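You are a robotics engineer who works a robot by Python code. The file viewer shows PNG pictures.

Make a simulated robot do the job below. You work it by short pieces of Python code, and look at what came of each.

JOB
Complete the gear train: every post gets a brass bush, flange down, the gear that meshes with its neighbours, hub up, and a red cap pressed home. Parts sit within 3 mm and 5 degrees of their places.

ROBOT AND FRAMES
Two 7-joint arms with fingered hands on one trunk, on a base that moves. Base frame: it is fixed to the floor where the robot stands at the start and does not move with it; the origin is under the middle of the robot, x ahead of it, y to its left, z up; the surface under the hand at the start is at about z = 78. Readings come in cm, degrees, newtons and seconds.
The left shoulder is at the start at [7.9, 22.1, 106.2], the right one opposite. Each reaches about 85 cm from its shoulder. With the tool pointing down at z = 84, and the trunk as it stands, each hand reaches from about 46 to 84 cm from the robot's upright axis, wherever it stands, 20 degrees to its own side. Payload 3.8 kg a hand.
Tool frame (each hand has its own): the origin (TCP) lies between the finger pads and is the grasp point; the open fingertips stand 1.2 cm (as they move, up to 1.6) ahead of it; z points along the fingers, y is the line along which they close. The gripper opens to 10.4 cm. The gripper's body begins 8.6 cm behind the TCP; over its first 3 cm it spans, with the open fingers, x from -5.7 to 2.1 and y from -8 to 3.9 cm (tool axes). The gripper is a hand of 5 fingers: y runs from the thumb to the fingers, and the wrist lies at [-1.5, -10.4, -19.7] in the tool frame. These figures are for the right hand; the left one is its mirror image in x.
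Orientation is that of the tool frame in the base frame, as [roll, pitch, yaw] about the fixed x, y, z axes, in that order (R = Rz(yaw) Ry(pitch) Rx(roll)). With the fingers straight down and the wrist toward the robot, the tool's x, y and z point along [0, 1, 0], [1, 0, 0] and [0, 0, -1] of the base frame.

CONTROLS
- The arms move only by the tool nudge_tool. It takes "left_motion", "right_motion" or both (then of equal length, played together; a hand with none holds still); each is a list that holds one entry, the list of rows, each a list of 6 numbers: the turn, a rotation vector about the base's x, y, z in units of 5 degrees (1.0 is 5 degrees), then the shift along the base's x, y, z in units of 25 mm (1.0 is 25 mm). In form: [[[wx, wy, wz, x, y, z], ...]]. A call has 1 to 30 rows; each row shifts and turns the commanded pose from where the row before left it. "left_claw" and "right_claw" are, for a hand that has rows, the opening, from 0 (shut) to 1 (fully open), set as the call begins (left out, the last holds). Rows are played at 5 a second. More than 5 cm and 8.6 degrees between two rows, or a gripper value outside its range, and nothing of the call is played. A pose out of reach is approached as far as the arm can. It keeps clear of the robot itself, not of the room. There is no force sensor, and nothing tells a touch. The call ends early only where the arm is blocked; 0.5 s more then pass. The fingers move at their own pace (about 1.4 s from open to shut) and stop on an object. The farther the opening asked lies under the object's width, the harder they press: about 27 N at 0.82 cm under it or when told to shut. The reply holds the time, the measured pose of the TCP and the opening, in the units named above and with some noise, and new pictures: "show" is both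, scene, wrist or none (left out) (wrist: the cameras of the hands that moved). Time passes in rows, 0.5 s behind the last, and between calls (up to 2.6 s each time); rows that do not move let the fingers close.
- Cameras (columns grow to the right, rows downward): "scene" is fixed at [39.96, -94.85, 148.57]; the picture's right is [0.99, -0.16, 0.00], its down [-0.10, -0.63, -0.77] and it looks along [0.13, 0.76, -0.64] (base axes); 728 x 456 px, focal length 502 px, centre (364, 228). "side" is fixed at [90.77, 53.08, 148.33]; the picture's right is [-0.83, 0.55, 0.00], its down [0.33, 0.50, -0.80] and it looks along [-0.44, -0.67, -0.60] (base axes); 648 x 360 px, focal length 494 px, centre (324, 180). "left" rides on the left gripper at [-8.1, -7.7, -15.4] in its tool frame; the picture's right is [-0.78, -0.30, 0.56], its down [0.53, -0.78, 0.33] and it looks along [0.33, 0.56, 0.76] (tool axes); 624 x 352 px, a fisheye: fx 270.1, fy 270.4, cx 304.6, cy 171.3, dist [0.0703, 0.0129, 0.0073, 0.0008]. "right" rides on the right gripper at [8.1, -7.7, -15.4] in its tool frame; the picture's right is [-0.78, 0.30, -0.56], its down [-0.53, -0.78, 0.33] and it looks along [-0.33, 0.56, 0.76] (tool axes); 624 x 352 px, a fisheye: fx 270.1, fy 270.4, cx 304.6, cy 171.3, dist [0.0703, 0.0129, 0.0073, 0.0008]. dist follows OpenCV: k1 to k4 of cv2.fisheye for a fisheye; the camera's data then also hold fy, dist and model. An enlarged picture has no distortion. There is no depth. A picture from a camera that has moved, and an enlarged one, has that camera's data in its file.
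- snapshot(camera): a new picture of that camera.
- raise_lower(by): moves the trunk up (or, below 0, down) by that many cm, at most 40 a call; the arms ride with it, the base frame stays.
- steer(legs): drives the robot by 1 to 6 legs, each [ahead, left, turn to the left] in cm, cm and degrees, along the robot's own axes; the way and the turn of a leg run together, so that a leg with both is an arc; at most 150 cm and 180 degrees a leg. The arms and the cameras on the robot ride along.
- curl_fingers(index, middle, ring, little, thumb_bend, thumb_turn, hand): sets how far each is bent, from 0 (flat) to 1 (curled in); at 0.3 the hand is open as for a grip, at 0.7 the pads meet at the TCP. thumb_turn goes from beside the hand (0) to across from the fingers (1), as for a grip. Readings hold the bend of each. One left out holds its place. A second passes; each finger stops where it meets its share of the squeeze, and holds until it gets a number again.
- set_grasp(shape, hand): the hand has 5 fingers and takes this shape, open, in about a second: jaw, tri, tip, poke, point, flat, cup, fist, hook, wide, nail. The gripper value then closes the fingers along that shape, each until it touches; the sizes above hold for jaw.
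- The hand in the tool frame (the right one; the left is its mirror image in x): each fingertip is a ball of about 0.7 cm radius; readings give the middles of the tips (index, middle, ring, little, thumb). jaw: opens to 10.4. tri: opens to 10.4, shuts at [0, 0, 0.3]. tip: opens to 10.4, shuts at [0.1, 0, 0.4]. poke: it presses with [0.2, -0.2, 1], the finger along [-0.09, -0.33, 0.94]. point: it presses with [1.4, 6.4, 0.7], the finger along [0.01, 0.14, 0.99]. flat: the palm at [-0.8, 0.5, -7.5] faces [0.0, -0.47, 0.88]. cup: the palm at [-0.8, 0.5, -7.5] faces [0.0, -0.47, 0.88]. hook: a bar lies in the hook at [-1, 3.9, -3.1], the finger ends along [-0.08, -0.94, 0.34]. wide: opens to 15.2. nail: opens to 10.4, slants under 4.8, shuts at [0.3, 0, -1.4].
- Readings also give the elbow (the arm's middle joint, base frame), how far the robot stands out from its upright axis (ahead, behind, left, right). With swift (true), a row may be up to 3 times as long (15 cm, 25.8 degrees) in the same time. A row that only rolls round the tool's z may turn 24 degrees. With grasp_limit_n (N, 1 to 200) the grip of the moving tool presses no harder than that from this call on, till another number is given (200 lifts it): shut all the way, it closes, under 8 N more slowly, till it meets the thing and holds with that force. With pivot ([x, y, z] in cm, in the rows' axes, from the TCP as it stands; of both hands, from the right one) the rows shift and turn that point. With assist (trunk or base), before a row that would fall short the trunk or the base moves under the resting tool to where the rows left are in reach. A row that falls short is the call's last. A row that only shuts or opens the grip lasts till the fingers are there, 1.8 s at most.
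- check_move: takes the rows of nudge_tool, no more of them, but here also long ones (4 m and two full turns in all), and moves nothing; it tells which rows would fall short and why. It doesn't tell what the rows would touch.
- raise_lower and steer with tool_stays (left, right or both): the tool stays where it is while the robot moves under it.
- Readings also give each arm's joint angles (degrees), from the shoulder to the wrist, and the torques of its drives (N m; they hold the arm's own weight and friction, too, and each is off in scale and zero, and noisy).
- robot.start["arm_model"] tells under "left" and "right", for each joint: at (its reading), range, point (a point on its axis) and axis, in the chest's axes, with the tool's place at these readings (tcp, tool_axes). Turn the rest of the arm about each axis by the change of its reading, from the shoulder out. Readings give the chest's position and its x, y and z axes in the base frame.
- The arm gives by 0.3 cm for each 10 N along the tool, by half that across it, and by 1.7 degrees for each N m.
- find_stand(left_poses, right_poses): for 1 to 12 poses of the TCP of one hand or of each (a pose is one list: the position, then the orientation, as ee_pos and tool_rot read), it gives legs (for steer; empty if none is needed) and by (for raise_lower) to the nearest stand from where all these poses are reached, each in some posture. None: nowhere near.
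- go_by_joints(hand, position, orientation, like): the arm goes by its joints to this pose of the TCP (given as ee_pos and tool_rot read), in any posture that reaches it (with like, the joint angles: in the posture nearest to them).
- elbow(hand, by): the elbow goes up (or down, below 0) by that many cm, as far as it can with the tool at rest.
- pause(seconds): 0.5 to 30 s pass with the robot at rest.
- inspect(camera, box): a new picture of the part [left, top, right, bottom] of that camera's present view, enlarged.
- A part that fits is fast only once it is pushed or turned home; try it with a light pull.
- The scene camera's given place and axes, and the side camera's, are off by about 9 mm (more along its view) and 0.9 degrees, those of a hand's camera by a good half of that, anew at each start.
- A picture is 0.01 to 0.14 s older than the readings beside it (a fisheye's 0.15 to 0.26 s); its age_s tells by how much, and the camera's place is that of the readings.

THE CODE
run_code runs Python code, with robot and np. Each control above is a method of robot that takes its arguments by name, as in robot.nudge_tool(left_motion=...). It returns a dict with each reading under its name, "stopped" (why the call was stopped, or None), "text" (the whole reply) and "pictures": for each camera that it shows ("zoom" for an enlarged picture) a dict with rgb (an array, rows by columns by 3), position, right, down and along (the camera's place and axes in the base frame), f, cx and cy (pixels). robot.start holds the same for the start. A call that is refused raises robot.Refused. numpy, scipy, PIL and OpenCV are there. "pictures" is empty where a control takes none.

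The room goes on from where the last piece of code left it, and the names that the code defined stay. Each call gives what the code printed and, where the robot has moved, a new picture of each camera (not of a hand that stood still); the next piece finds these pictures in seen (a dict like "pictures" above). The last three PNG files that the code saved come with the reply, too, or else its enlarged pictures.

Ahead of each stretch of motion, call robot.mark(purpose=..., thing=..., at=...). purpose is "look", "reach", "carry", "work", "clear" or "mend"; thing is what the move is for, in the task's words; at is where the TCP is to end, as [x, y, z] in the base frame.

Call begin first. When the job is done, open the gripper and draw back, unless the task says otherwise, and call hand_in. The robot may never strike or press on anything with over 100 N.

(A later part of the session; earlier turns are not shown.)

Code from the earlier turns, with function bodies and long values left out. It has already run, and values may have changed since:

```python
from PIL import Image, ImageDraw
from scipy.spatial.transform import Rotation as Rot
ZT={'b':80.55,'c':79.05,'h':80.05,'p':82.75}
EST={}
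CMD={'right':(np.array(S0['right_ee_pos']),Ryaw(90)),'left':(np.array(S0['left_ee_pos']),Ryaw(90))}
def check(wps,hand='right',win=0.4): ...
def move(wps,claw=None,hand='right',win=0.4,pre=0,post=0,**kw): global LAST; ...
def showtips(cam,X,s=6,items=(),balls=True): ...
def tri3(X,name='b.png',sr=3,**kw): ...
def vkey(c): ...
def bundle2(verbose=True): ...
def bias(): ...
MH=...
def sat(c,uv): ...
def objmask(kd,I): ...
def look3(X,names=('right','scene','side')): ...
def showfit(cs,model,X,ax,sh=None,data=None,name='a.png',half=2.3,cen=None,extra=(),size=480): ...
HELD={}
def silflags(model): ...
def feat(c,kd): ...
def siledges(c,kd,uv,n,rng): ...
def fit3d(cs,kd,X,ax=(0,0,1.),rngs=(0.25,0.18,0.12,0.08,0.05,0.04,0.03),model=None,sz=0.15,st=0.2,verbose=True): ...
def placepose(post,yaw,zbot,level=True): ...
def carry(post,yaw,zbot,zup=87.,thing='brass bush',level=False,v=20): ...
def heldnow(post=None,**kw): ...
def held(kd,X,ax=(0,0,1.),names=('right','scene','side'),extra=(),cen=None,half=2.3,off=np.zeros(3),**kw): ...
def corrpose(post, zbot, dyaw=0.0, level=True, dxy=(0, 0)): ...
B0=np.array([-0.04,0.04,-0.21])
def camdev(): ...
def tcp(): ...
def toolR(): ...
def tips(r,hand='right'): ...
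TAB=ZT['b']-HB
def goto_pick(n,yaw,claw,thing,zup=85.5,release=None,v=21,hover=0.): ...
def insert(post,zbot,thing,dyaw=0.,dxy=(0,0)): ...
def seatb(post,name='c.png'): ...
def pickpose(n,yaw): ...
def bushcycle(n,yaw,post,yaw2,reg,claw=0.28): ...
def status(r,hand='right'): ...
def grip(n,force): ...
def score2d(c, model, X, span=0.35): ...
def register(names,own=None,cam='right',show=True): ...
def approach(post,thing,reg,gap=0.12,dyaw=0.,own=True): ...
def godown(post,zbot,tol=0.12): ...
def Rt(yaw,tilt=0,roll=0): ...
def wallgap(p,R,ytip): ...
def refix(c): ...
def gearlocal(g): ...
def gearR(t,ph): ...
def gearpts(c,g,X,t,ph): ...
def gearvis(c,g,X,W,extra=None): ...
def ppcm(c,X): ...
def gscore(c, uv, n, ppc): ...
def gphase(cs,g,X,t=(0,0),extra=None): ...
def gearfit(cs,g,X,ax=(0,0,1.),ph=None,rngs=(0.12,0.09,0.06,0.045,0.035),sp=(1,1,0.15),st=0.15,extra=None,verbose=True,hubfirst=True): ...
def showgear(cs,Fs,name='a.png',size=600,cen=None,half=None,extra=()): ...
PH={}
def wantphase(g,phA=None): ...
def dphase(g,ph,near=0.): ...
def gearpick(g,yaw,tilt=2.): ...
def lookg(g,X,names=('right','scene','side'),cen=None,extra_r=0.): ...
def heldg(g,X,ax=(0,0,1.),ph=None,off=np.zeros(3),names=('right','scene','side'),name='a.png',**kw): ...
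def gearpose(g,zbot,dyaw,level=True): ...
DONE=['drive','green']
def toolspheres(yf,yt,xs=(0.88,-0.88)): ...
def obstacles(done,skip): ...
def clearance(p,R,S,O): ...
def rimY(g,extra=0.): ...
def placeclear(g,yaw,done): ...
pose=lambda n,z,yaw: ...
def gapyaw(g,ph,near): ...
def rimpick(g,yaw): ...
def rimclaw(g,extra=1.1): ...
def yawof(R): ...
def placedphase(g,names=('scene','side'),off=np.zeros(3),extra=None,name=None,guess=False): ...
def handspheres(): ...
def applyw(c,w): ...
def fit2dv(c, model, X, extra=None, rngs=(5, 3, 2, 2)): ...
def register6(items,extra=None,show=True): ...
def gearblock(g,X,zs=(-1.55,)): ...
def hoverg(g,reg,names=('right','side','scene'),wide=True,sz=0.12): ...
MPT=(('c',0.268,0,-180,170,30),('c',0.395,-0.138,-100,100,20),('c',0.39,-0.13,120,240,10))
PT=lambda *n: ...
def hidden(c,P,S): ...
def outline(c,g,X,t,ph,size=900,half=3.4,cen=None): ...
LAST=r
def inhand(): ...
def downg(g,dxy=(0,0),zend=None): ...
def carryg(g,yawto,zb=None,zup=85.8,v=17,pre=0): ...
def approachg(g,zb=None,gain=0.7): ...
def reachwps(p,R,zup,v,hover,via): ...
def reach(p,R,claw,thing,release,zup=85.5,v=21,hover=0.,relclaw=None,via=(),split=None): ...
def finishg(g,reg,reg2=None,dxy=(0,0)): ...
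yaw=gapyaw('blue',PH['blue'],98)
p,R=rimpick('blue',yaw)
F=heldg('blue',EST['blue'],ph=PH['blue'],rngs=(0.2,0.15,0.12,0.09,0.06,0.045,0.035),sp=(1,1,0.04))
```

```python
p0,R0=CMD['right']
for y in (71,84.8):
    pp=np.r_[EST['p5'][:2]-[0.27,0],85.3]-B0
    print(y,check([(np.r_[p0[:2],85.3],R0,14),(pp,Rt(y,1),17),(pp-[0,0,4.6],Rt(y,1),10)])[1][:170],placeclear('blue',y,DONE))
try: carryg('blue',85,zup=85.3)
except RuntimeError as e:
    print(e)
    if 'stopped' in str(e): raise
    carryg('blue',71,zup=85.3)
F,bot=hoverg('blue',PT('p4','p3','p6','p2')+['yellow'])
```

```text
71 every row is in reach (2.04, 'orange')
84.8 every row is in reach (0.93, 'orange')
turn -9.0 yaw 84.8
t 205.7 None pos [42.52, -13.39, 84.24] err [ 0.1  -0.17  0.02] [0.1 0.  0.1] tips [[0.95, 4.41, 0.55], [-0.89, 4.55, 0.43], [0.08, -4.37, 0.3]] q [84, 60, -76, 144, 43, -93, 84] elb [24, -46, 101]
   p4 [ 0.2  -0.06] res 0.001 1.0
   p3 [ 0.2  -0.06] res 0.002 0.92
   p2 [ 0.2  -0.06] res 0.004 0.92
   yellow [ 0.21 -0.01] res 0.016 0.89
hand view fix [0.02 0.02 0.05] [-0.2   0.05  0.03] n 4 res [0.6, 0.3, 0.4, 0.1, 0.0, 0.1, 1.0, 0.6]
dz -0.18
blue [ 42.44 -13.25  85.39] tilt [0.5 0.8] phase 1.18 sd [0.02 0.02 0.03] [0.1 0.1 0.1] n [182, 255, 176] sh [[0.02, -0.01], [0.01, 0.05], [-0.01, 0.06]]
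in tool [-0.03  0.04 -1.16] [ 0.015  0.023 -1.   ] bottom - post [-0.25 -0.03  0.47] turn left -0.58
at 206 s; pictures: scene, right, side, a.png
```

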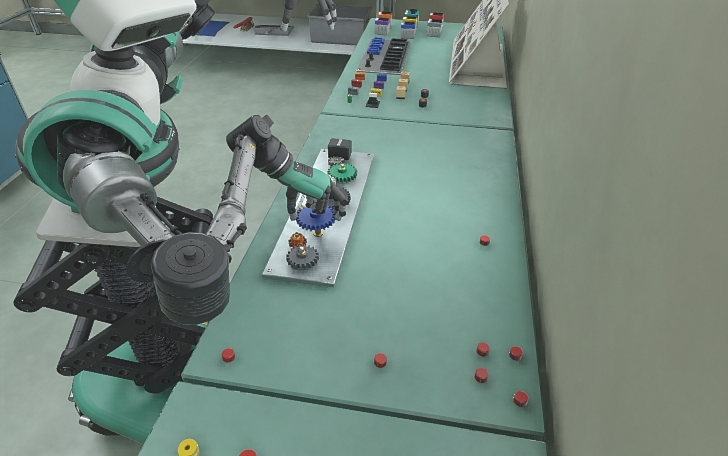

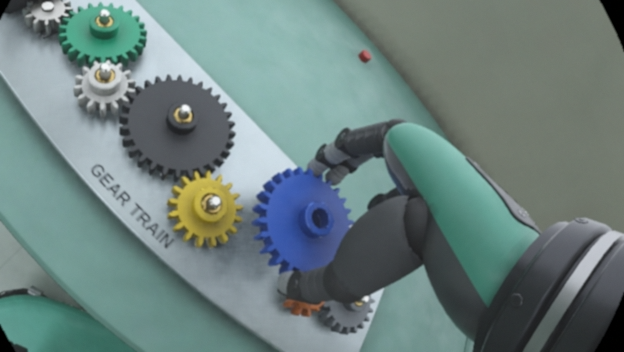

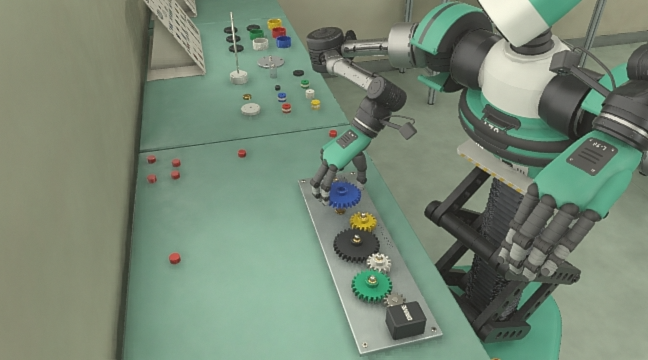

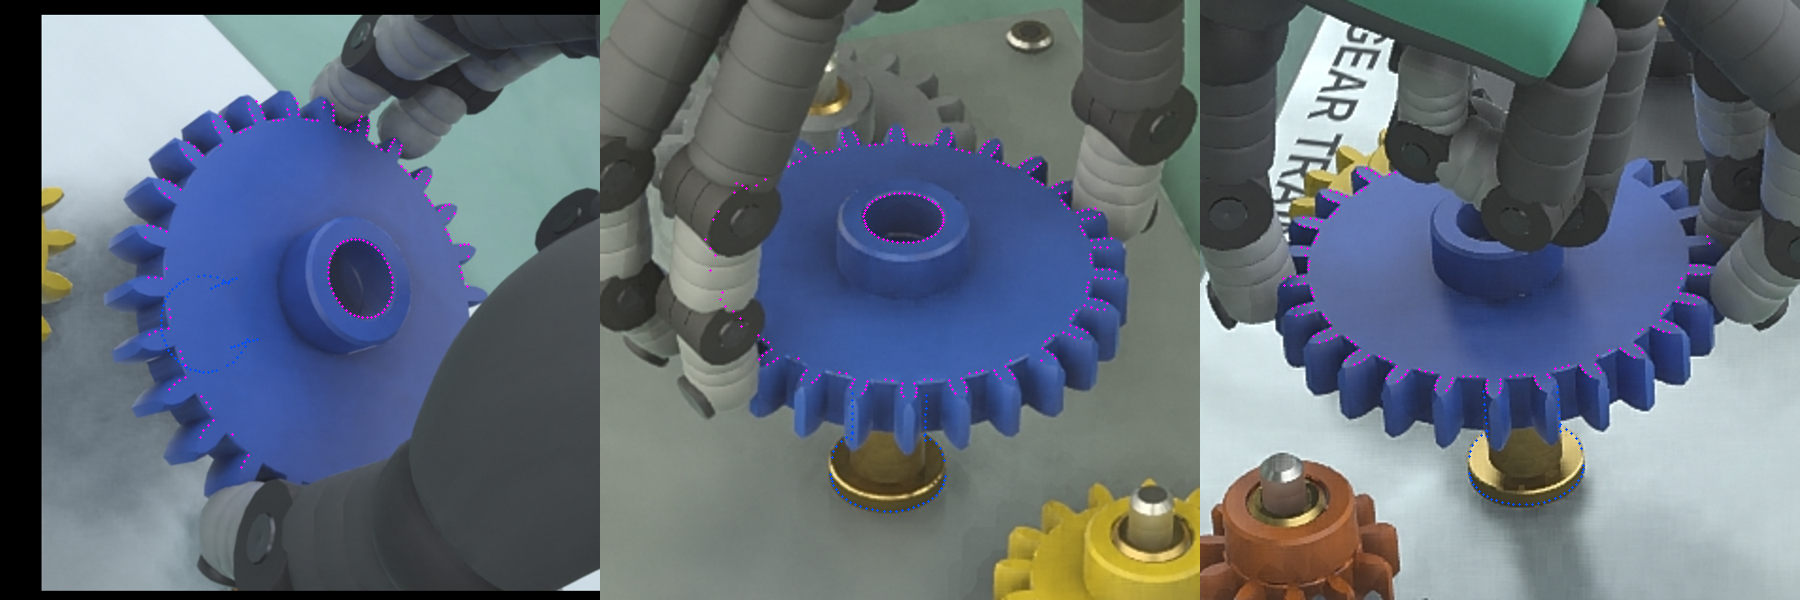

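```python
F=finishg('blue',PT('p4','p3','p2'))
```

```text
t 207.0 None pos [42.62, -13.38, 83.17] err [ 0.03 -0.17  0.02] [-0.1  0.3 -0. ] tips [[0.95, 4.41, 0.55], [-0.89, 4.55, 0.43], [0.08, -4.37, 0.3]] q [82, 60, -77, 143, 41, -92, 85] elb [24, -46, 100]
   p4 [ 0.3  -0.05] res 0.002 1.0
   p3 [ 0.33 -0.04] res 0.002 0.93
   p2 [ 0.34 -0.01] res 0.004 0.92
hand view fix [0.03 0.04 0.05] [-0.27  0.04 -0.05] n 3 res [0.2, 0.1, 0.2, 0.0, 0.1, 0.1]
dz -0.21
blue [ 42.6  -13.27  84.26] tilt [0.2 0.2] phase 0.43 sd [0.02 0.02 0.03] [0.1 0.1 0.1] n [187, 265, 170] sh [[0.01, -0.01], [-0.03, 0.01], [0.01, 0.06]]
in tool [-0.04  0.04 -1.11] [ 0.018  0.027 -0.999] bottom - post [-0.08 -0.02 -0.65] turn left 0.17
t 208.3 None pos [42.78, -13.32, 82.41] err [ 0.11 -0.13  0.01] [-0.3 -0.  -0.2] tips [[0.87, 4.28, 0.39], [-0.89, 4.55, 0.43], [0.12, -4.54, 0.34]] q [81, 60, -78, 143, 38, -91, 86] elb [24, -46, 100]
in grip moved [-0.04  0.03] camdev [0.08 0.05 0.01]
t 209.8 None pos [42.79, -13.32, 80.86] err [ 0.12 -0.13  0.15] [-0.3 -0.  -0.2] tips [[0.87, 4.28, 0.39], [-0.89, 4.55, 0.43], [-0.02, -4.4, 0.28]] q [79, 60, -79, 142, 35, -90, 86] elb [24, -46, 100]
in grip moved [0.   0.04] camdev [ 0.12 -0.03  0.19]
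   p4 [ 0.17 -0.05] res 0.003 0.98
   p3 [ 0.22 -0.02] res 0.003 0.88
   p2 [0.23 0.04] res 0.003 0.9
hand view fix [0.02 0.02 0.05] [-0.12  0.03 -0.1 ] n 3 res [0.1, 0.0, 0.2, 0.2, 0.1, 0.2]
dz -0.15
blue [ 42.7  -13.25  81.87] tilt [-0.4 -0.1] phase 0.47 sd [0.02 0.02 0.03] [0.1 0.1 0.1] n [203, 254, 171] sh [[0.01, -0.01], [-0.02, 0.01], [0.01, 0.07]]
in tool [-0.04  0.07 -1.16] [ 0.017  0.02  -1.   ] bottom - post [ 0.05 -0.   -3.04] turn left 0.13
True over seat 0.0717370567507487
at 210 s; pictures: scene, right, side, b.png, a.png
```

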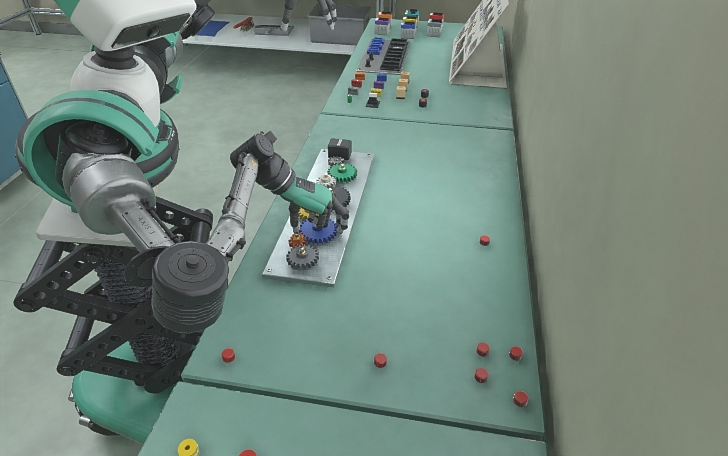

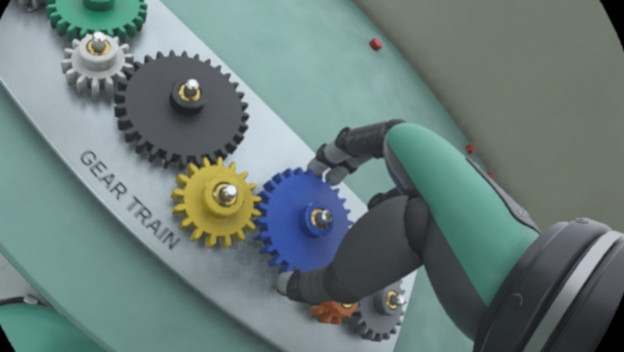

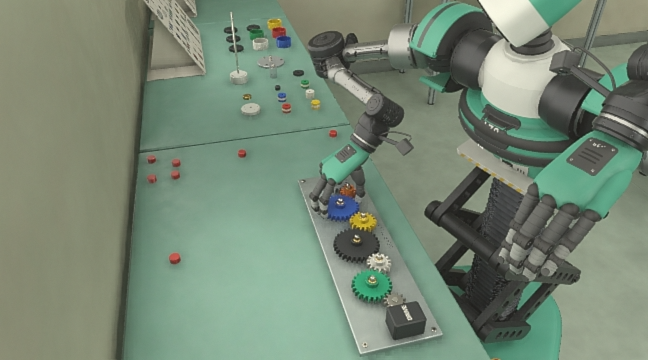

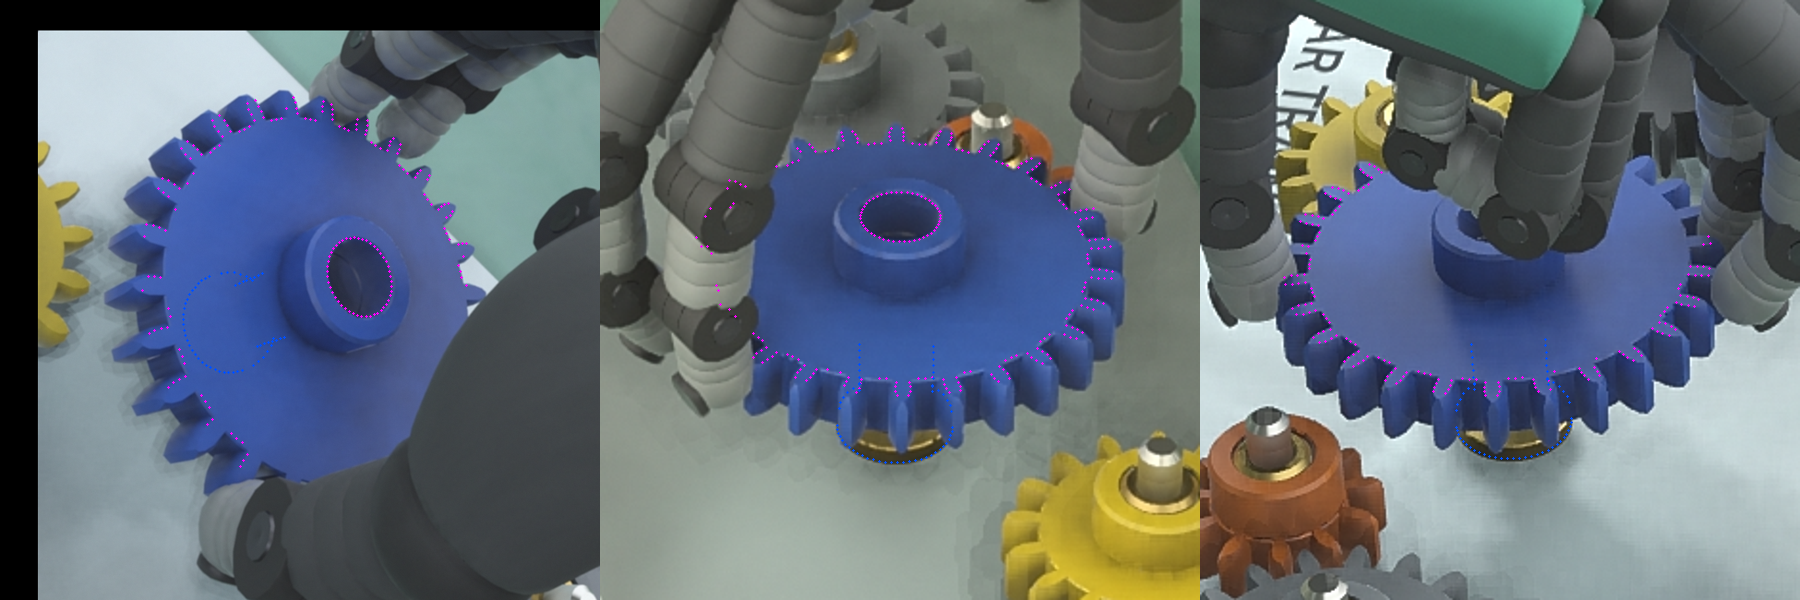

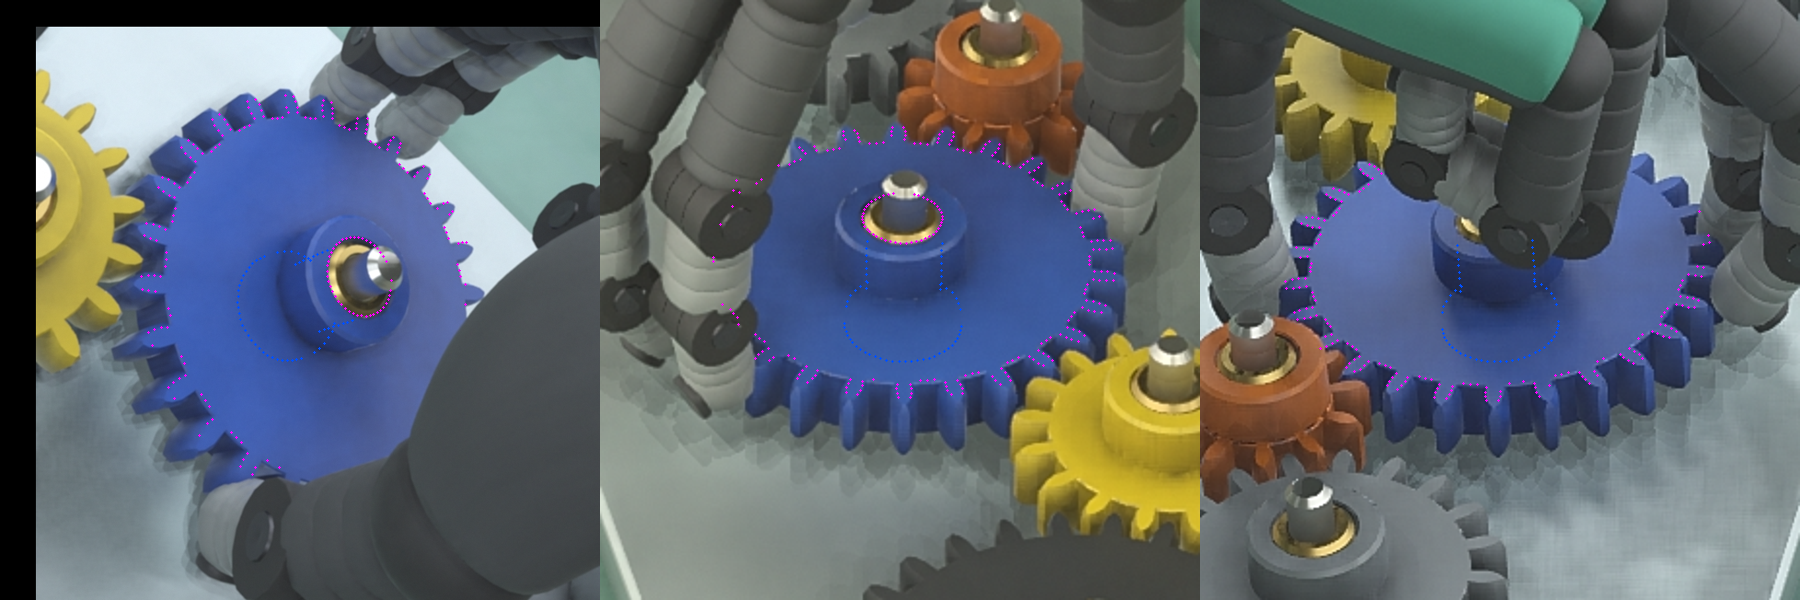

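```python
DONE.append('blue'); PH['blue']=F['ph']
def cappick(n,yaw,roll=0.,tilt=1.7):
    R=Rt(yaw,tilt,roll); return np.r_[EST[n][:2],TAB+1.03]-(R@[0.03,0.0,0.34])*[1,1,0],R
def heldc(X,ax=(0,0,1.),w=np.zeros(6),names=('right','scene','side'),post=None,name='a.png',sz=0.15,st=0.2,model=None,rngs=(0.25,0.18,0.12,0.08,0.05,0.04,0.03)):
    cs=look3(X-[0,0,0.8],names); cs=[applyw(c,w) if c['name']=='right' else c for c in cs]
    X,ax,sh,data=fit3d(cs,'c',X,ax,sz=sz,st=st,model=model,rngs=rngs); showfit(cs,model or MH['c'],X,ax,sh,data,name=name,half=2.2,cen=X-[0,0,1.0],extra=[(MPT,EST[post])] if post else ())
    HELD.update(kd='c',p=toolR().T@(X-tcp()),a=toolR().T@ax,cs=cs,X=X,ax=ax); bot=X-1.248*ax
    print('in tool',HELD['p'].round(2),HELD['a'].round(3),('bottom - post',(bot-EST[post]).round(2)) if post else ''); return X,ax,bot
p,R=cappick('c6',85)
reach(p,R,0.33,'red cap','blue gear',relclaw=0.92)
print(camdev())
move([],claw=0,pre=3,grasp_limit_n=10)
X,ax,bot=heldc(EST['c6'],sz=0.05); print(camdev())
for g in ('blue','orange','yellow'): placedphase(g,guess=True)
```

```text
t 211.4 None pos [42.82, -13.31, 80.78] err [ 0.15 -0.12  0.07] [-0.3 -0.  -0.2] tips [[0.76, 5.47, 0.39], [-0.83, 5.57, 0.37], [0.01, -5.52, 0.29]] q [79, 60, -79, 143, 35, -90, 86] elb [24, -46, 99]
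t 212.5 None pos [42.66, -13.31, 84.98] err [-0.01 -0.12  0.19] [-0.3 -0.  -0.2] tips [[0.76, 5.47, 0.39], [-0.83, 5.57, 0.37], [0.01, -5.52, 0.29]] q [84, 60, -75, 144, 43, -93, 85] elb [24, -46, 101]
t 215.6 None pos [77.6, -20.41, 79.17] err [ 0.03 -0.18  0.06] [0.1 0.1 0. ] tips [[0.8, 2.38, 0.44], [-0.83, 2.38, 0.29], [0.01, -2.44, 0.29]] q [90, 23, -73, 47, 52, -55, 34] elb [35, -31, 100]
[ 0.25359219 -0.11717144  0.05784411]
t 217.5 None pos [77.58, -20.39, 79.16] err [ 0.01 -0.16  0.05] [0.1 0.1 0. ] tips [[0.73, 1.08, 0.39], [-0.9, 1.26, 0.38], [0.0, -1.65, 0.33]] q [90, 23, -73, 47, 52, -55, 34] elb [35, -31, 100]
fit [ 77.7  -20.29  79.37] tilt deg [0.4 0.2] sd [0.02 0.02 0.02] [0.5 0.3] n [69, 75, 67] shifts [[0.02, -0.04], [-0.08, 0.02], [0.09, -0.02]]
in tool [-0.04  0.13 -0.26] [ 0.004  0.037 -0.999] 
[ 0.23359219 -0.09717144  0.03784411]
blue [ 42.68 -13.29  81.82] tilt [0.  0.4] phase 0.46 sd [0.03 0.04 0.04] [0.1 0.2 0.1] n [197, 312] sh [[-0.0, 0.01], [-0.0, -0.0]]
   over seat 0.02 xy [ 0.01 -0.04]
orange [ 38.19 -16.52  81.82] tilt [-0.7 -0.5] phase 4.78 sd [0.03 0.04 0.04] [0.6 0.8 0.7] n [39, 103] sh [[0.02, 0.0], [0.01, -0.01]]
   over seat 0.02 xy [0.06 0.01]
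yellow [41.45 -6.79 81.82] tilt [0.4 0.6] phase 0.11 sd [0.06 0.07 0.08] [0.3 0.3 0.3] n [0, 210] sh [[-0.0, -0.0], [0.01, 0.0]]
   over seat 0.02 xy [0.   0.07]
at 217 s; pictures: scene, right, side, a.png
```

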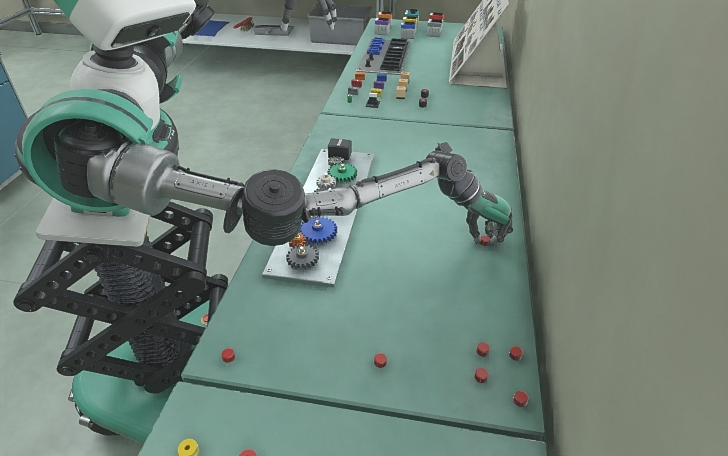

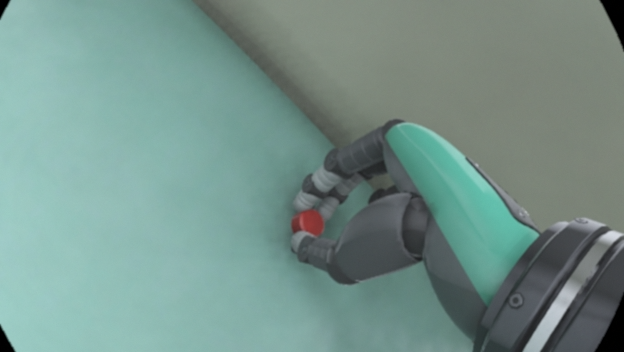

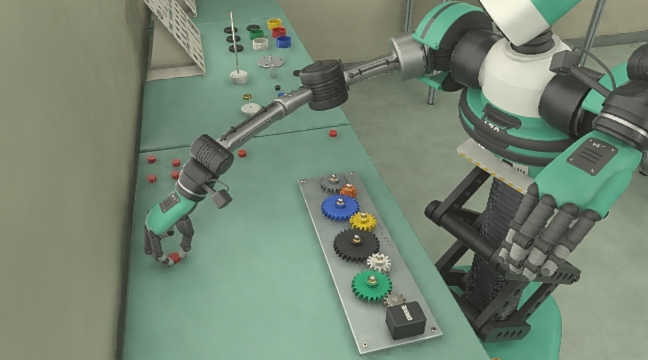

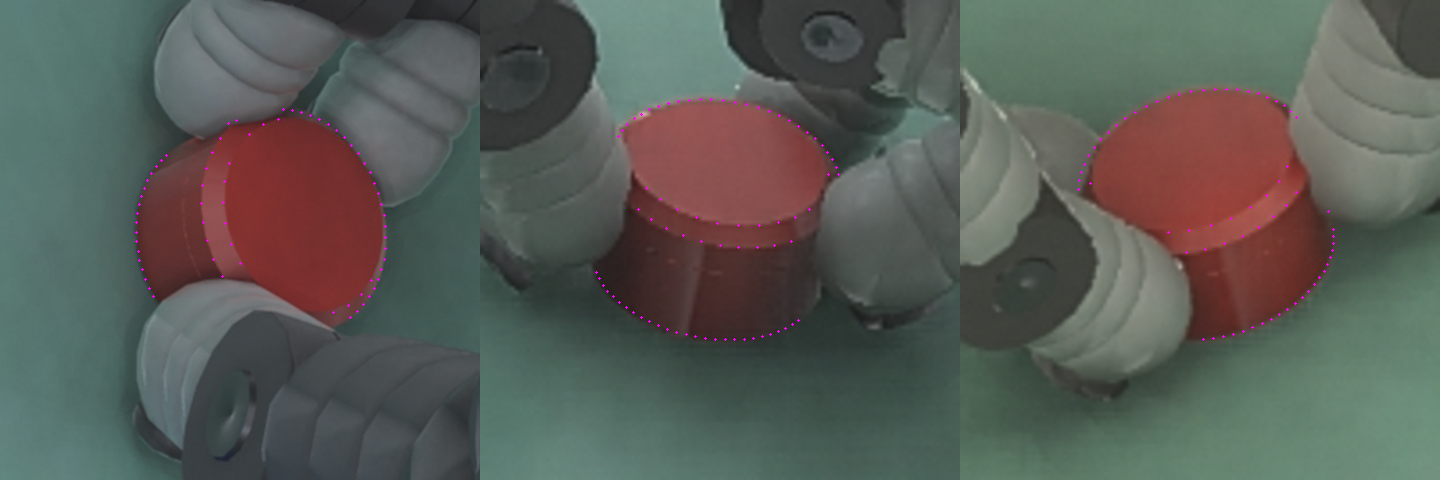

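```python
def carryc(post,yaw,zup=85.3,v=20,via=(),hov=0.45):
    p0,R0=CMD['right']; a=HELD['a']; R=Rt(yaw,0); R=Rot.from_rotvec(np.cross(R@a,[0,0,1.])).as_matrix()@R
    p=np.r_[EST[post][:2],ZT['p']+hov]-R@(HELD['p']-1.248*a)
    robot.mark(purpose='carry',thing='red cap',at=p.tolist())
    u=(np.r_[via[0][0][:2],0] if via else p*[1,1,0])-p0*[1,1,0]; u/=np.linalg.norm(u)
    return move([(np.r_[p0[:2],p0[2]+2.5],R0,9),(np.r_[p0[:2],zup]+4*u,R0,16)]+[(np.r_[q[:2],zup],Rv,v,40) for q,Rv in via]+[(np.r_[p[:2],zup]-B0*[1,1,0],R,v,40),(p-B0,R,5)],win=0.5,post=1)
def hoverc(post,reg,name='a.png',**kw):
    w=register6(reg,show=False); return heldc(tcp()+toolR()@HELD['p'],toolR()@HELD['a'],w,post=post,name=name,**kw)
carryc('p3',100)
X,ax,bot=hoverc('p3',PT('p4','p2','p1','p5'))
```

```text
t 221.0 None pos [46.45, -2.26, 84.4] err [ 0.05 -0.18  0.2 ] [-0.  -0.1 -0.4] tips [[0.73, 1.04, 0.43], [-1.01, 1.33, 0.29], [0.0, -1.65, 0.33]] q [87, 39, -79, 129, 41, -89, 76] elb [32, -38, 99]
hand view fix [0.04 0.06 0.03] [-0.2   0.06 -0.12] n 4 res [0.1, 0.2, 0.2, 0.1, 0.1, 0.0, 0.0, 0.1]
fit [46.24 -2.21 84.46] tilt deg [-1.1 -1. ] sd [0.02 0.02 0.03] [0.5 0.3] n [73, 82, 38] shifts [[-0.0, 0.0], [0.03, 0.01], [-0.01, 0.03]]
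in tool [-0.1  -0.17 -0.27] [-0.01   0.015 -1.   ] ('bottom - post', array([-0.27, -0.09,  0.45]))
at 221 s; pictures: scene, right, side, a.png
```

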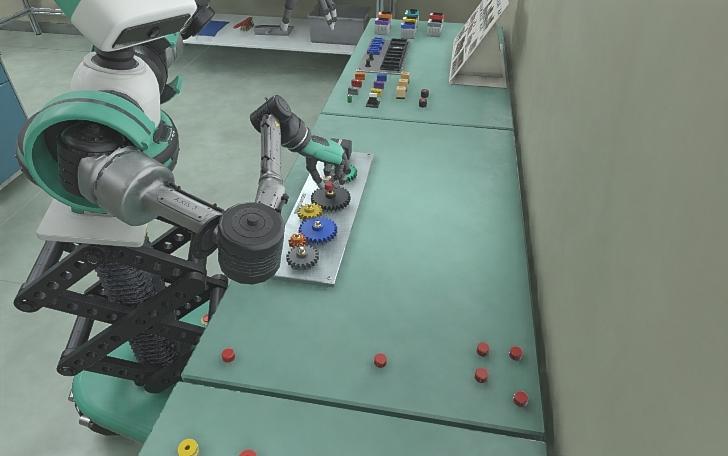

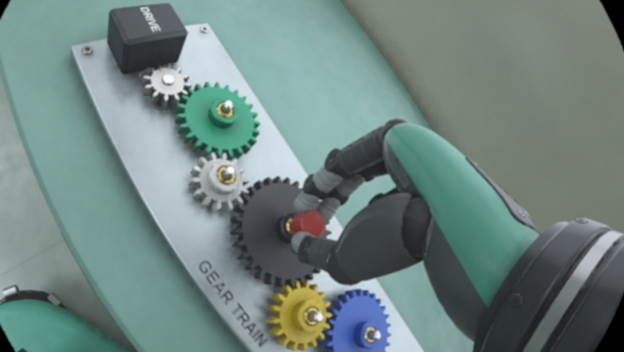

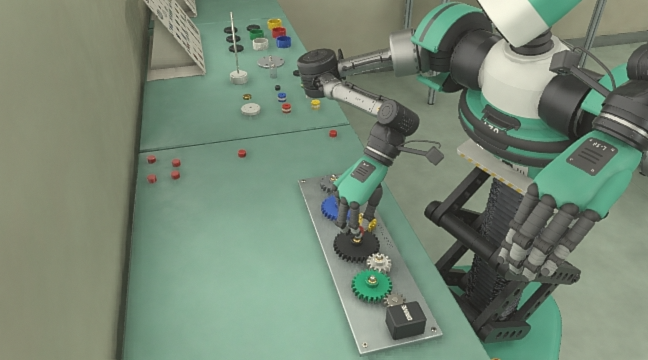

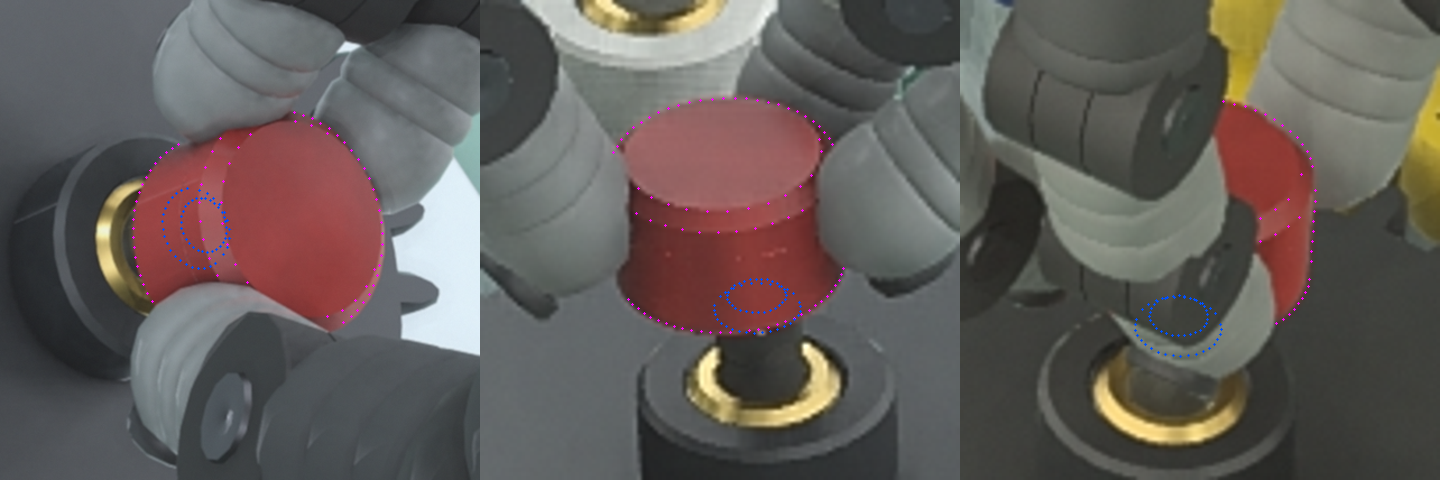

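```python
def approachc(post,reg,gain=0.85):
    bot=HELD['X']-1.248*HELD['ax']; e=(bot-EST[post])[:2]
    p,R=corrpose(post,ZT['p']+0.14,dxy=(1-gain)*e)
    robot.mark(purpose='carry',thing='red cap',at=(p+B0-[0,0,1.0]).tolist())
    move([(p+[0,0,max(0.02,CMD['right'][0][2]-p[2]-0.15)],R,1.5,12),(p,R,1.5)],post=1)
    return hoverc(post,reg,'b.png')
def setc(post,depth):
    p,R=corrpose(post,ZT['p']-depth,level=False); p0=CMD['right'][0]
    move([(np.r_[p[:2],p0[2]-0.03],R,0.8),(p,R,1.6)],post=1)
REG=PT('p4','p2','p1','p5')
X,ax,bot=approachc('p3',REG)
if np.linalg.norm((bot-EST['p3'])[:2])<0.17:
    setc('p3',0.85); print(camdev()); X,ax,bot=hoverc('p3',REG)
```

```text
t 222.1 None pos [46.71, -2.05, 84.04] err [ 0.06 -0.06  0.16] [-0.1 -0.3 -0.3] tips [[0.82, 0.99, 0.39], [-1.01, 1.33, 0.29], [-0.1, -1.65, 0.31]] q [87, 38, -79, 127, 42, -90, 75] elb [32, -38, 99]
hand view fix [0.04 0.06 0.04] [-0.22  0.01 -0.19] n 4 res [0.2, 0.2, 0.3, 0.2, 0.0, 0.1, 0.1, 0.0]
fit [46.56 -2.12 84.17] tilt deg [-0.4  0.5] sd [0.02 0.02 0.03] [0.5 0.3] n [70, 77, 33] shifts [[-0.0, 0.01], [0.04, 0.01], [-0.0, 0.02]]
in tool [-0.12 -0.11 -0.28] [-0.001  0.01  -1.   ] ('bottom - post', array([ 0.03, -0.03,  0.16]))
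t 223.7 None pos [46.78, -2.13, 83.11] err [ 0.16 -0.17  0.23] [-0.  -0.4 -0.3] tips [[0.82, 0.99, 0.39], [-0.87, 1.32, 0.3], [-0.1, -1.65, 0.31]] q [86, 38, -80, 127, 41, -89, 75] elb [32, -38, 99]
[-0.11313008  0.0467744   0.24207465]
hand view fix [-0.01  0.03 -0.04] [-0.02 -0.03 -0.06] n 4 res [0.3, 0.1, 0.2, 0.1, 0.2, 0.1, 0.3, 0.1]
fit [46.53 -2.12 83.34] tilt deg [-0.5 -1. ] sd [0.02 0.02 0.03] [0.4 0.3] n [73, 80, 35] shifts [[0.0, 0.0], [0.03, 0.01], [-0.0, 0.02]]
in tool [-0.14 -0.11 -0.46] [-0.026  0.004 -1.   ] ('bottom - post', array([ 0.01,  0.01, -0.67]))
at 224 s; pictures: scene, right, side, b.png, a.png
```

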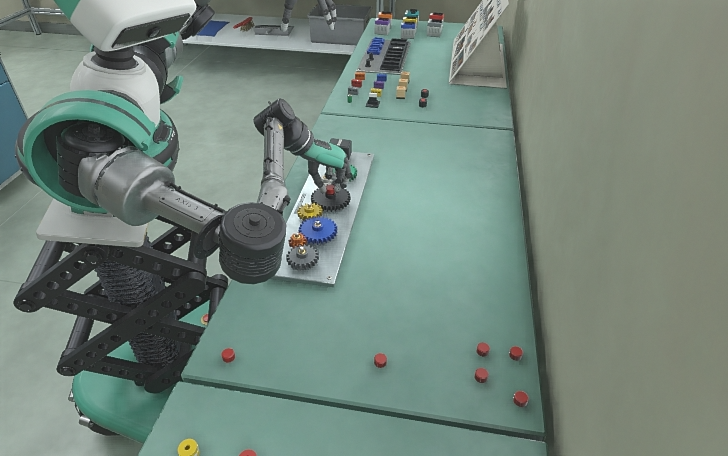

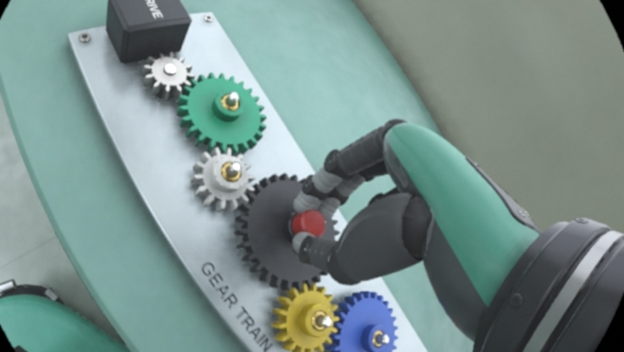

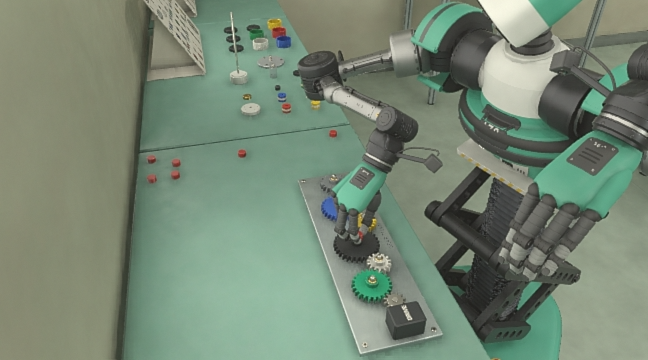

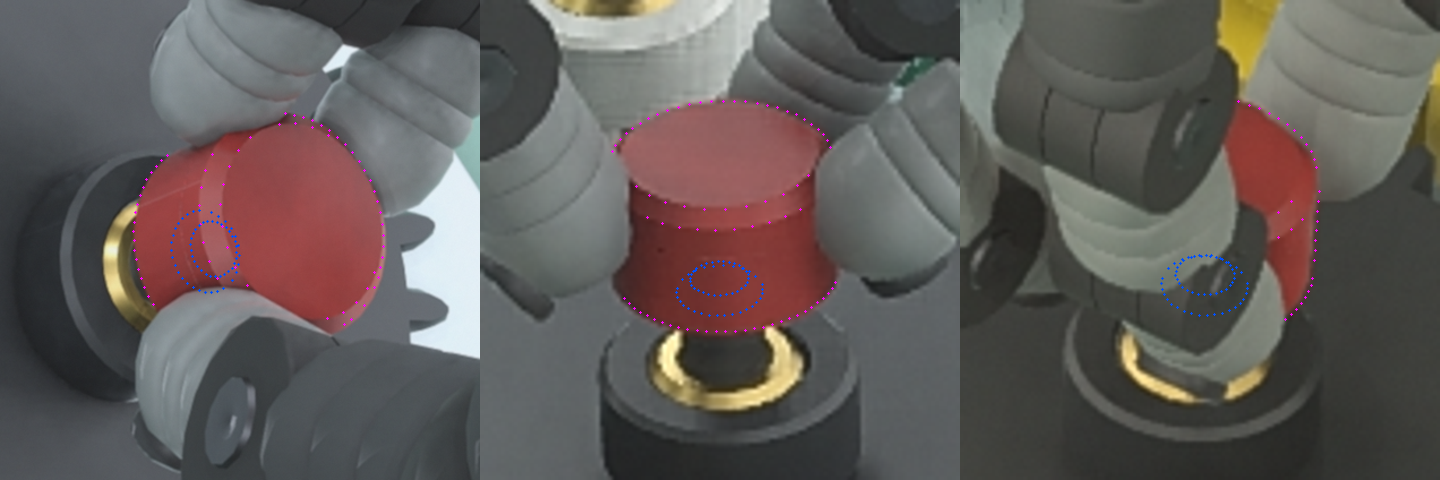

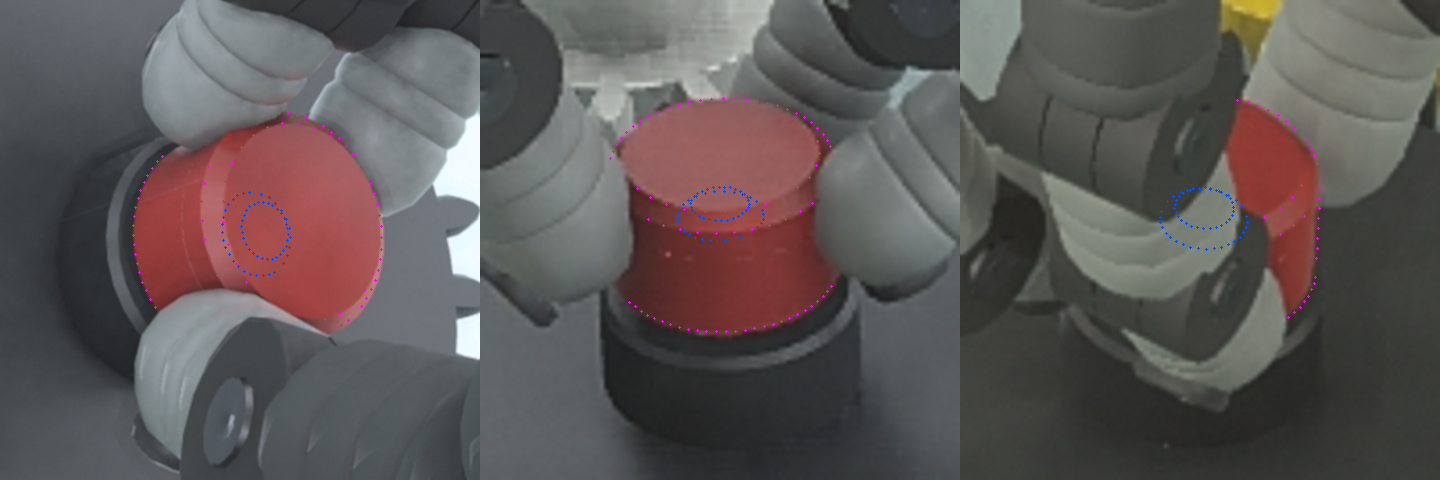

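```python
print(REG if len(str(REG))<400 else [r[0] for r in REG])
X,ax,bot=hoverc('p3',REG); print(X,ax,bot,camdev(), tcp())
print(LAST['text'][:1500])
```

```text
['p4', 'p2', 'p1', 'p5']
hand view fix [-0.01  0.03 -0.04] [-0.02 -0.03 -0.06] n 4 res [0.3, 0.1, 0.2, 0.1, 0.2, 0.1, 0.3, 0.1]
fit [46.53 -2.12 83.35] tilt deg [-0.5 -1. ] sd [0.02 0.02 0.03] [0.5 0.3] n [70, 78, 35] shifts [[0.0, 0.0], [0.03, 0.02], [-0.0, 0.02]]
in tool [-0.15 -0.11 -0.47] [-0.026  0.003 -1.   ] ('bottom - post', array([ 0.  ,  0.  , -0.66]))
[46.52604251 -2.120573   83.34871889] [-0.0086591  -0.01695027  0.99981884] [46.53684907 -2.09941906 82.10094498] [-0.11313008  0.0467744   0.24207465] [46.61523321 -1.9608628  82.87839182]
time: 223.7
left_ee_pos: [45.92, 31.77, 108.09]
left_tool_rot: [180.0, 0.1, 90.0]
left_finger_gap: 10.36
left_shape: jaw
left_bend: [0.3, 0.3, 0.3, 0.3, 0.3, 0.97]
left_fingertips: [[-0.66, 5.82, 0.28], [1.1, 5.95, 0.38], [2.78, 6.05, -0.05], [4.28, 5.71, -1.94], [0.0, -5.92, 0.11]]
left_joint angles: [97.0, 78.1, -41.2, 118.8, 85.3, -98.7, 36.6]
left_joint torques: [8.32, 3.0, 8.91, -0.09, -0.23, 0.41, 0.07]
left_elbow: [16.35, 50.46, 107.44]
right_ee_pos: [46.78, -2.13, 83.11]
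right_tool_rot: [178.8, 0.7, 99.7]
right_finger_gap: 1.28
right_shape: tri
right_bend: [0.67, 0.66, 1.0, 1.0, 0.64, 1.0]
right_fingertips: [[0.82, 0.99, 0.39], [-0.87, 1.32, 0.3], [-2.54, -0.43, -6.61], [-3.6, -0.46, -7.1], [-0.1, -1.65, 0.31]]
right_joint angles: [86.1, 37.6, -79.8, 127.0, 40.8, -88.9, 75.1]
right_joint torques: [10.8, 1.6, 4.82, 1.6, -0.34, -0.16, -0.09]
right_elbow: [31.82, -37.53, 98.84]
right joints allow a turn about the tool's z of: [100.0, -230.0]
trunk travel left (down, up): [-15.0, 30.6]
robot x, y, heading: [-0.22, 0.19, 0.1]
stands out: [53.5, 31.6, 57.5, 43.0]
chest position: [4.04, 0.08, 107.09]
chest axes: [[0.9698, -0.0001, -0.2438], [0.0, 1.0, -0.0001], [0.2438, 0.0001, 0.9698]]
at 224 s; pictures: a.png
```

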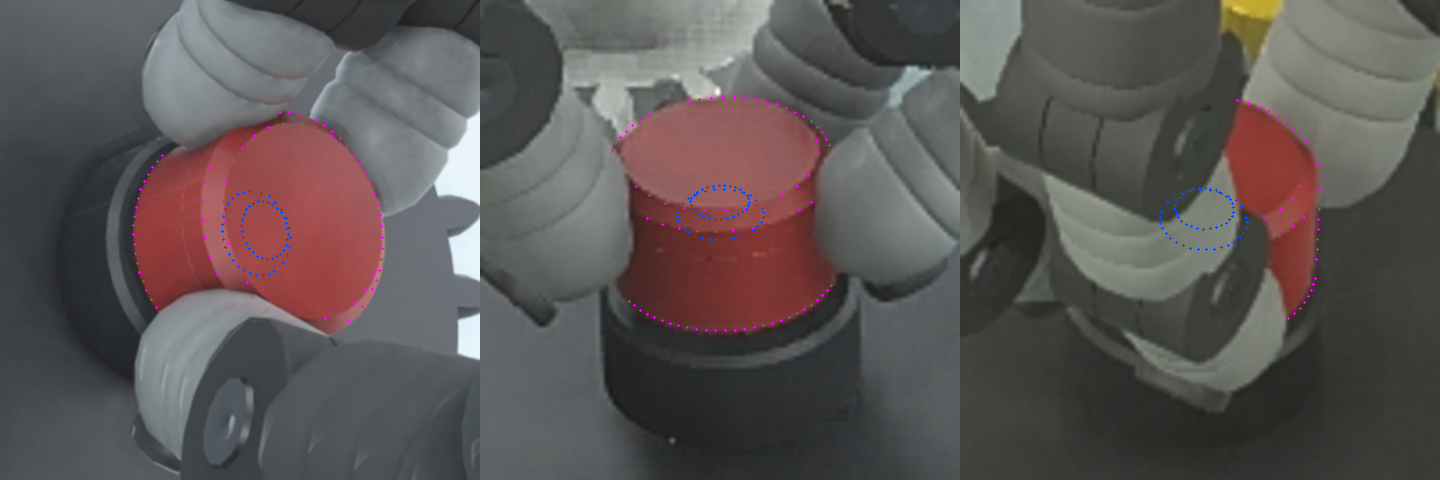

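```python
p0,R0=CMD['right']
robot.mark(purpose='work',thing='red cap',at=(p0+B0-[0,0,0.45]).tolist())
r=move([(p0-[0,0,0.45],R0,1.0)],claw=0,pre=1,post=1,grasp_limit_n=25)
print(r['right_joint torques'])
X,ax,bot=hoverc('p3',REG,sz=0.3); print(X,ax,bot,camdev(), tcp())
```

```text
t 225.4 None pos [46.75, -1.99, 82.87] err [ 0.13 -0.03  0.44] [ 0.2  0.1 -0.1] tips [[0.73, 1.01, 0.41], [-0.87, 1.32, 0.3], [-0.16, -1.53, 0.2]] q [86, 38, -80, 127, 41, -89, 75] elb [32, -37, 99]
[9.14, 0.98, 3.42, 0.84, -0.04, -0.33, -0.12]
hand view fix [0.01 0.06 0.08] [-0.22  0.06 -0.02] n 4 res [0.3, 0.0, 0.4, 0.2, 0.1, 0.1, 0.0, 0.1]
fit [46.53 -2.07 83.29] tilt deg [0.3 1.5] sd [0.02 0.02 0.03] [0.5 0.3] n [63, 77, 38] shifts [[0.0, 0.0], [0.02, 0.01], [-0.01, 0.03]]
in tool [-0.1  -0.09 -0.87] [ 0.014  0.025 -1.   ] ('bottom - post', array([-0.01, -0.  , -0.72]))
[46.52677907 -2.07350727 83.29409084] [0.00541043 0.02544233 0.99966165] [46.52002686 -2.1052593  82.0465131 ] [ 0.15686992 -0.0132256   0.57207465] [46.61523321 -1.9608628  82.42839182]
at 225 s; pictures: scene, side, a.png
```

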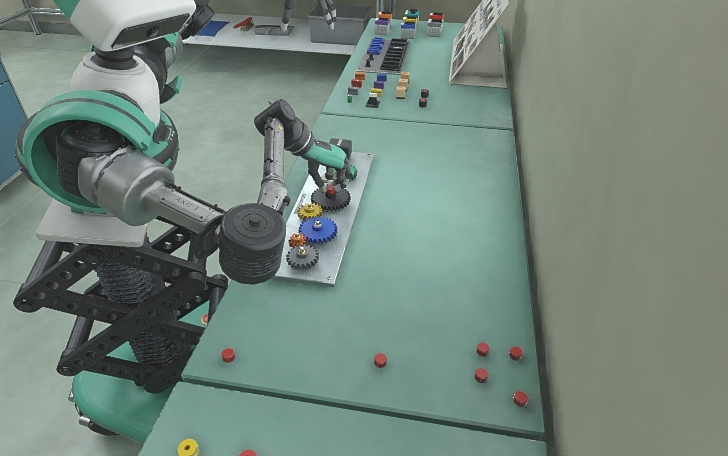

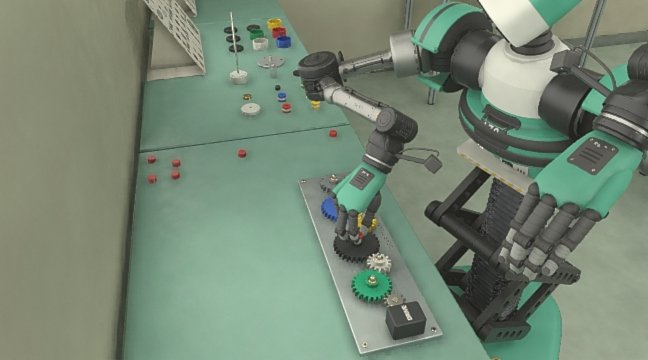

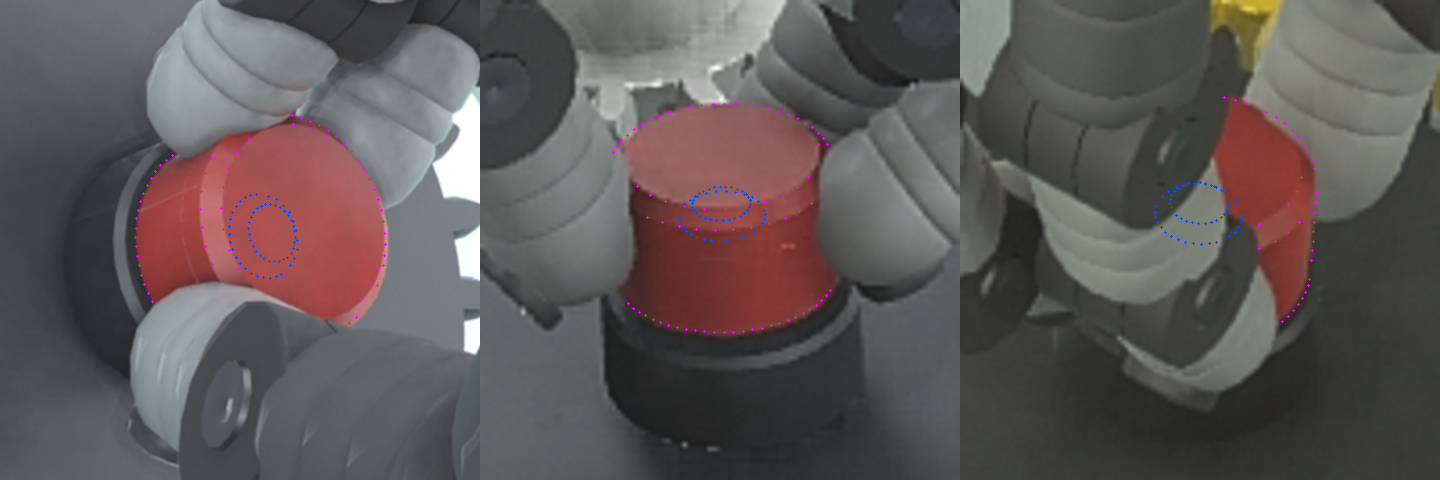

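```python
def ztop(post,names=('scene','side'),z0=83.25,nm='b.png'):
    keep=dict(HELD)
    X,ax,bot=heldc(np.r_[EST[post][:2],z0],names=names,sz=0.3,name=nm); cs=HELD['cs']; HELD.update(keep); return X,ax,cs
A=look3(np.r_[EST['p3'][:2],82.5],('scene',))[0]
p0,R0=CMD['right']
robot.mark(purpose='work',thing='red cap',at=(p0+B0-[0,0,0.5]).tolist())
r=move([(p0-[0,0,0.5],R0,1.0)],post=1)
print(r['right_joint torques'])
X,ax,bot=hoverc('p3',REG,sz=0.3); print(X,ax,bot,camdev(), tcp())
B=look3(np.r_[EST['p3'][:2],82.5],('scene',))[0]
print(A.keys())
```

```text
t 226.7 None pos [46.75, -2.13, 82.82] err [ 0.13 -0.17  0.89] [ 0.4 -0.4 -0.2] tips [[0.73, 1.01, 0.41], [-0.85, 1.17, 0.22], [0.1, -1.52, 0.32]] q [86, 38, -80, 127, 40, -88, 75] elb [32, -38, 99]
[5.82, 1.83, 0.87, 0.09, 0.7, -0.63, -0.2]
hand view fix [0.04 0.04 0.04] [-0.22 -0.04 -0.07] n 4 res [0.2, 0.0, 0.2, 0.2, 0.1, 0.1, 0.1, 0.0]
fit [46.52 -2.08 83.23] tilt deg [-0.4 -0.7] sd [0.02 0.02 0.03] [0.5 0.3] n [71, 85, 39] shifts [[0.0, 0.0], [0.03, 0.01], [-0.01, 0.03]]
in tool [-0.12 -0.09 -1.3 ] [-0.02   0.005 -1.   ] ('bottom - post', array([-0.  ,  0.04, -0.78]))
[46.52136399 -2.08101842 83.22858868] [-0.00776187 -0.01168751  0.99990157] [46.53105079 -2.06643241 81.98071152] [ 0.09686992 -0.0032256   0.95207465] [46.61523321 -1.9608628  81.92839182]
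dict_keys(['position', 'right', 'down', 'along', 'f', 'cx', 'cy', 'age_s', 'rgb', 'name', 'nom'])
at 227 s; pictures: scene, side, a.png
```

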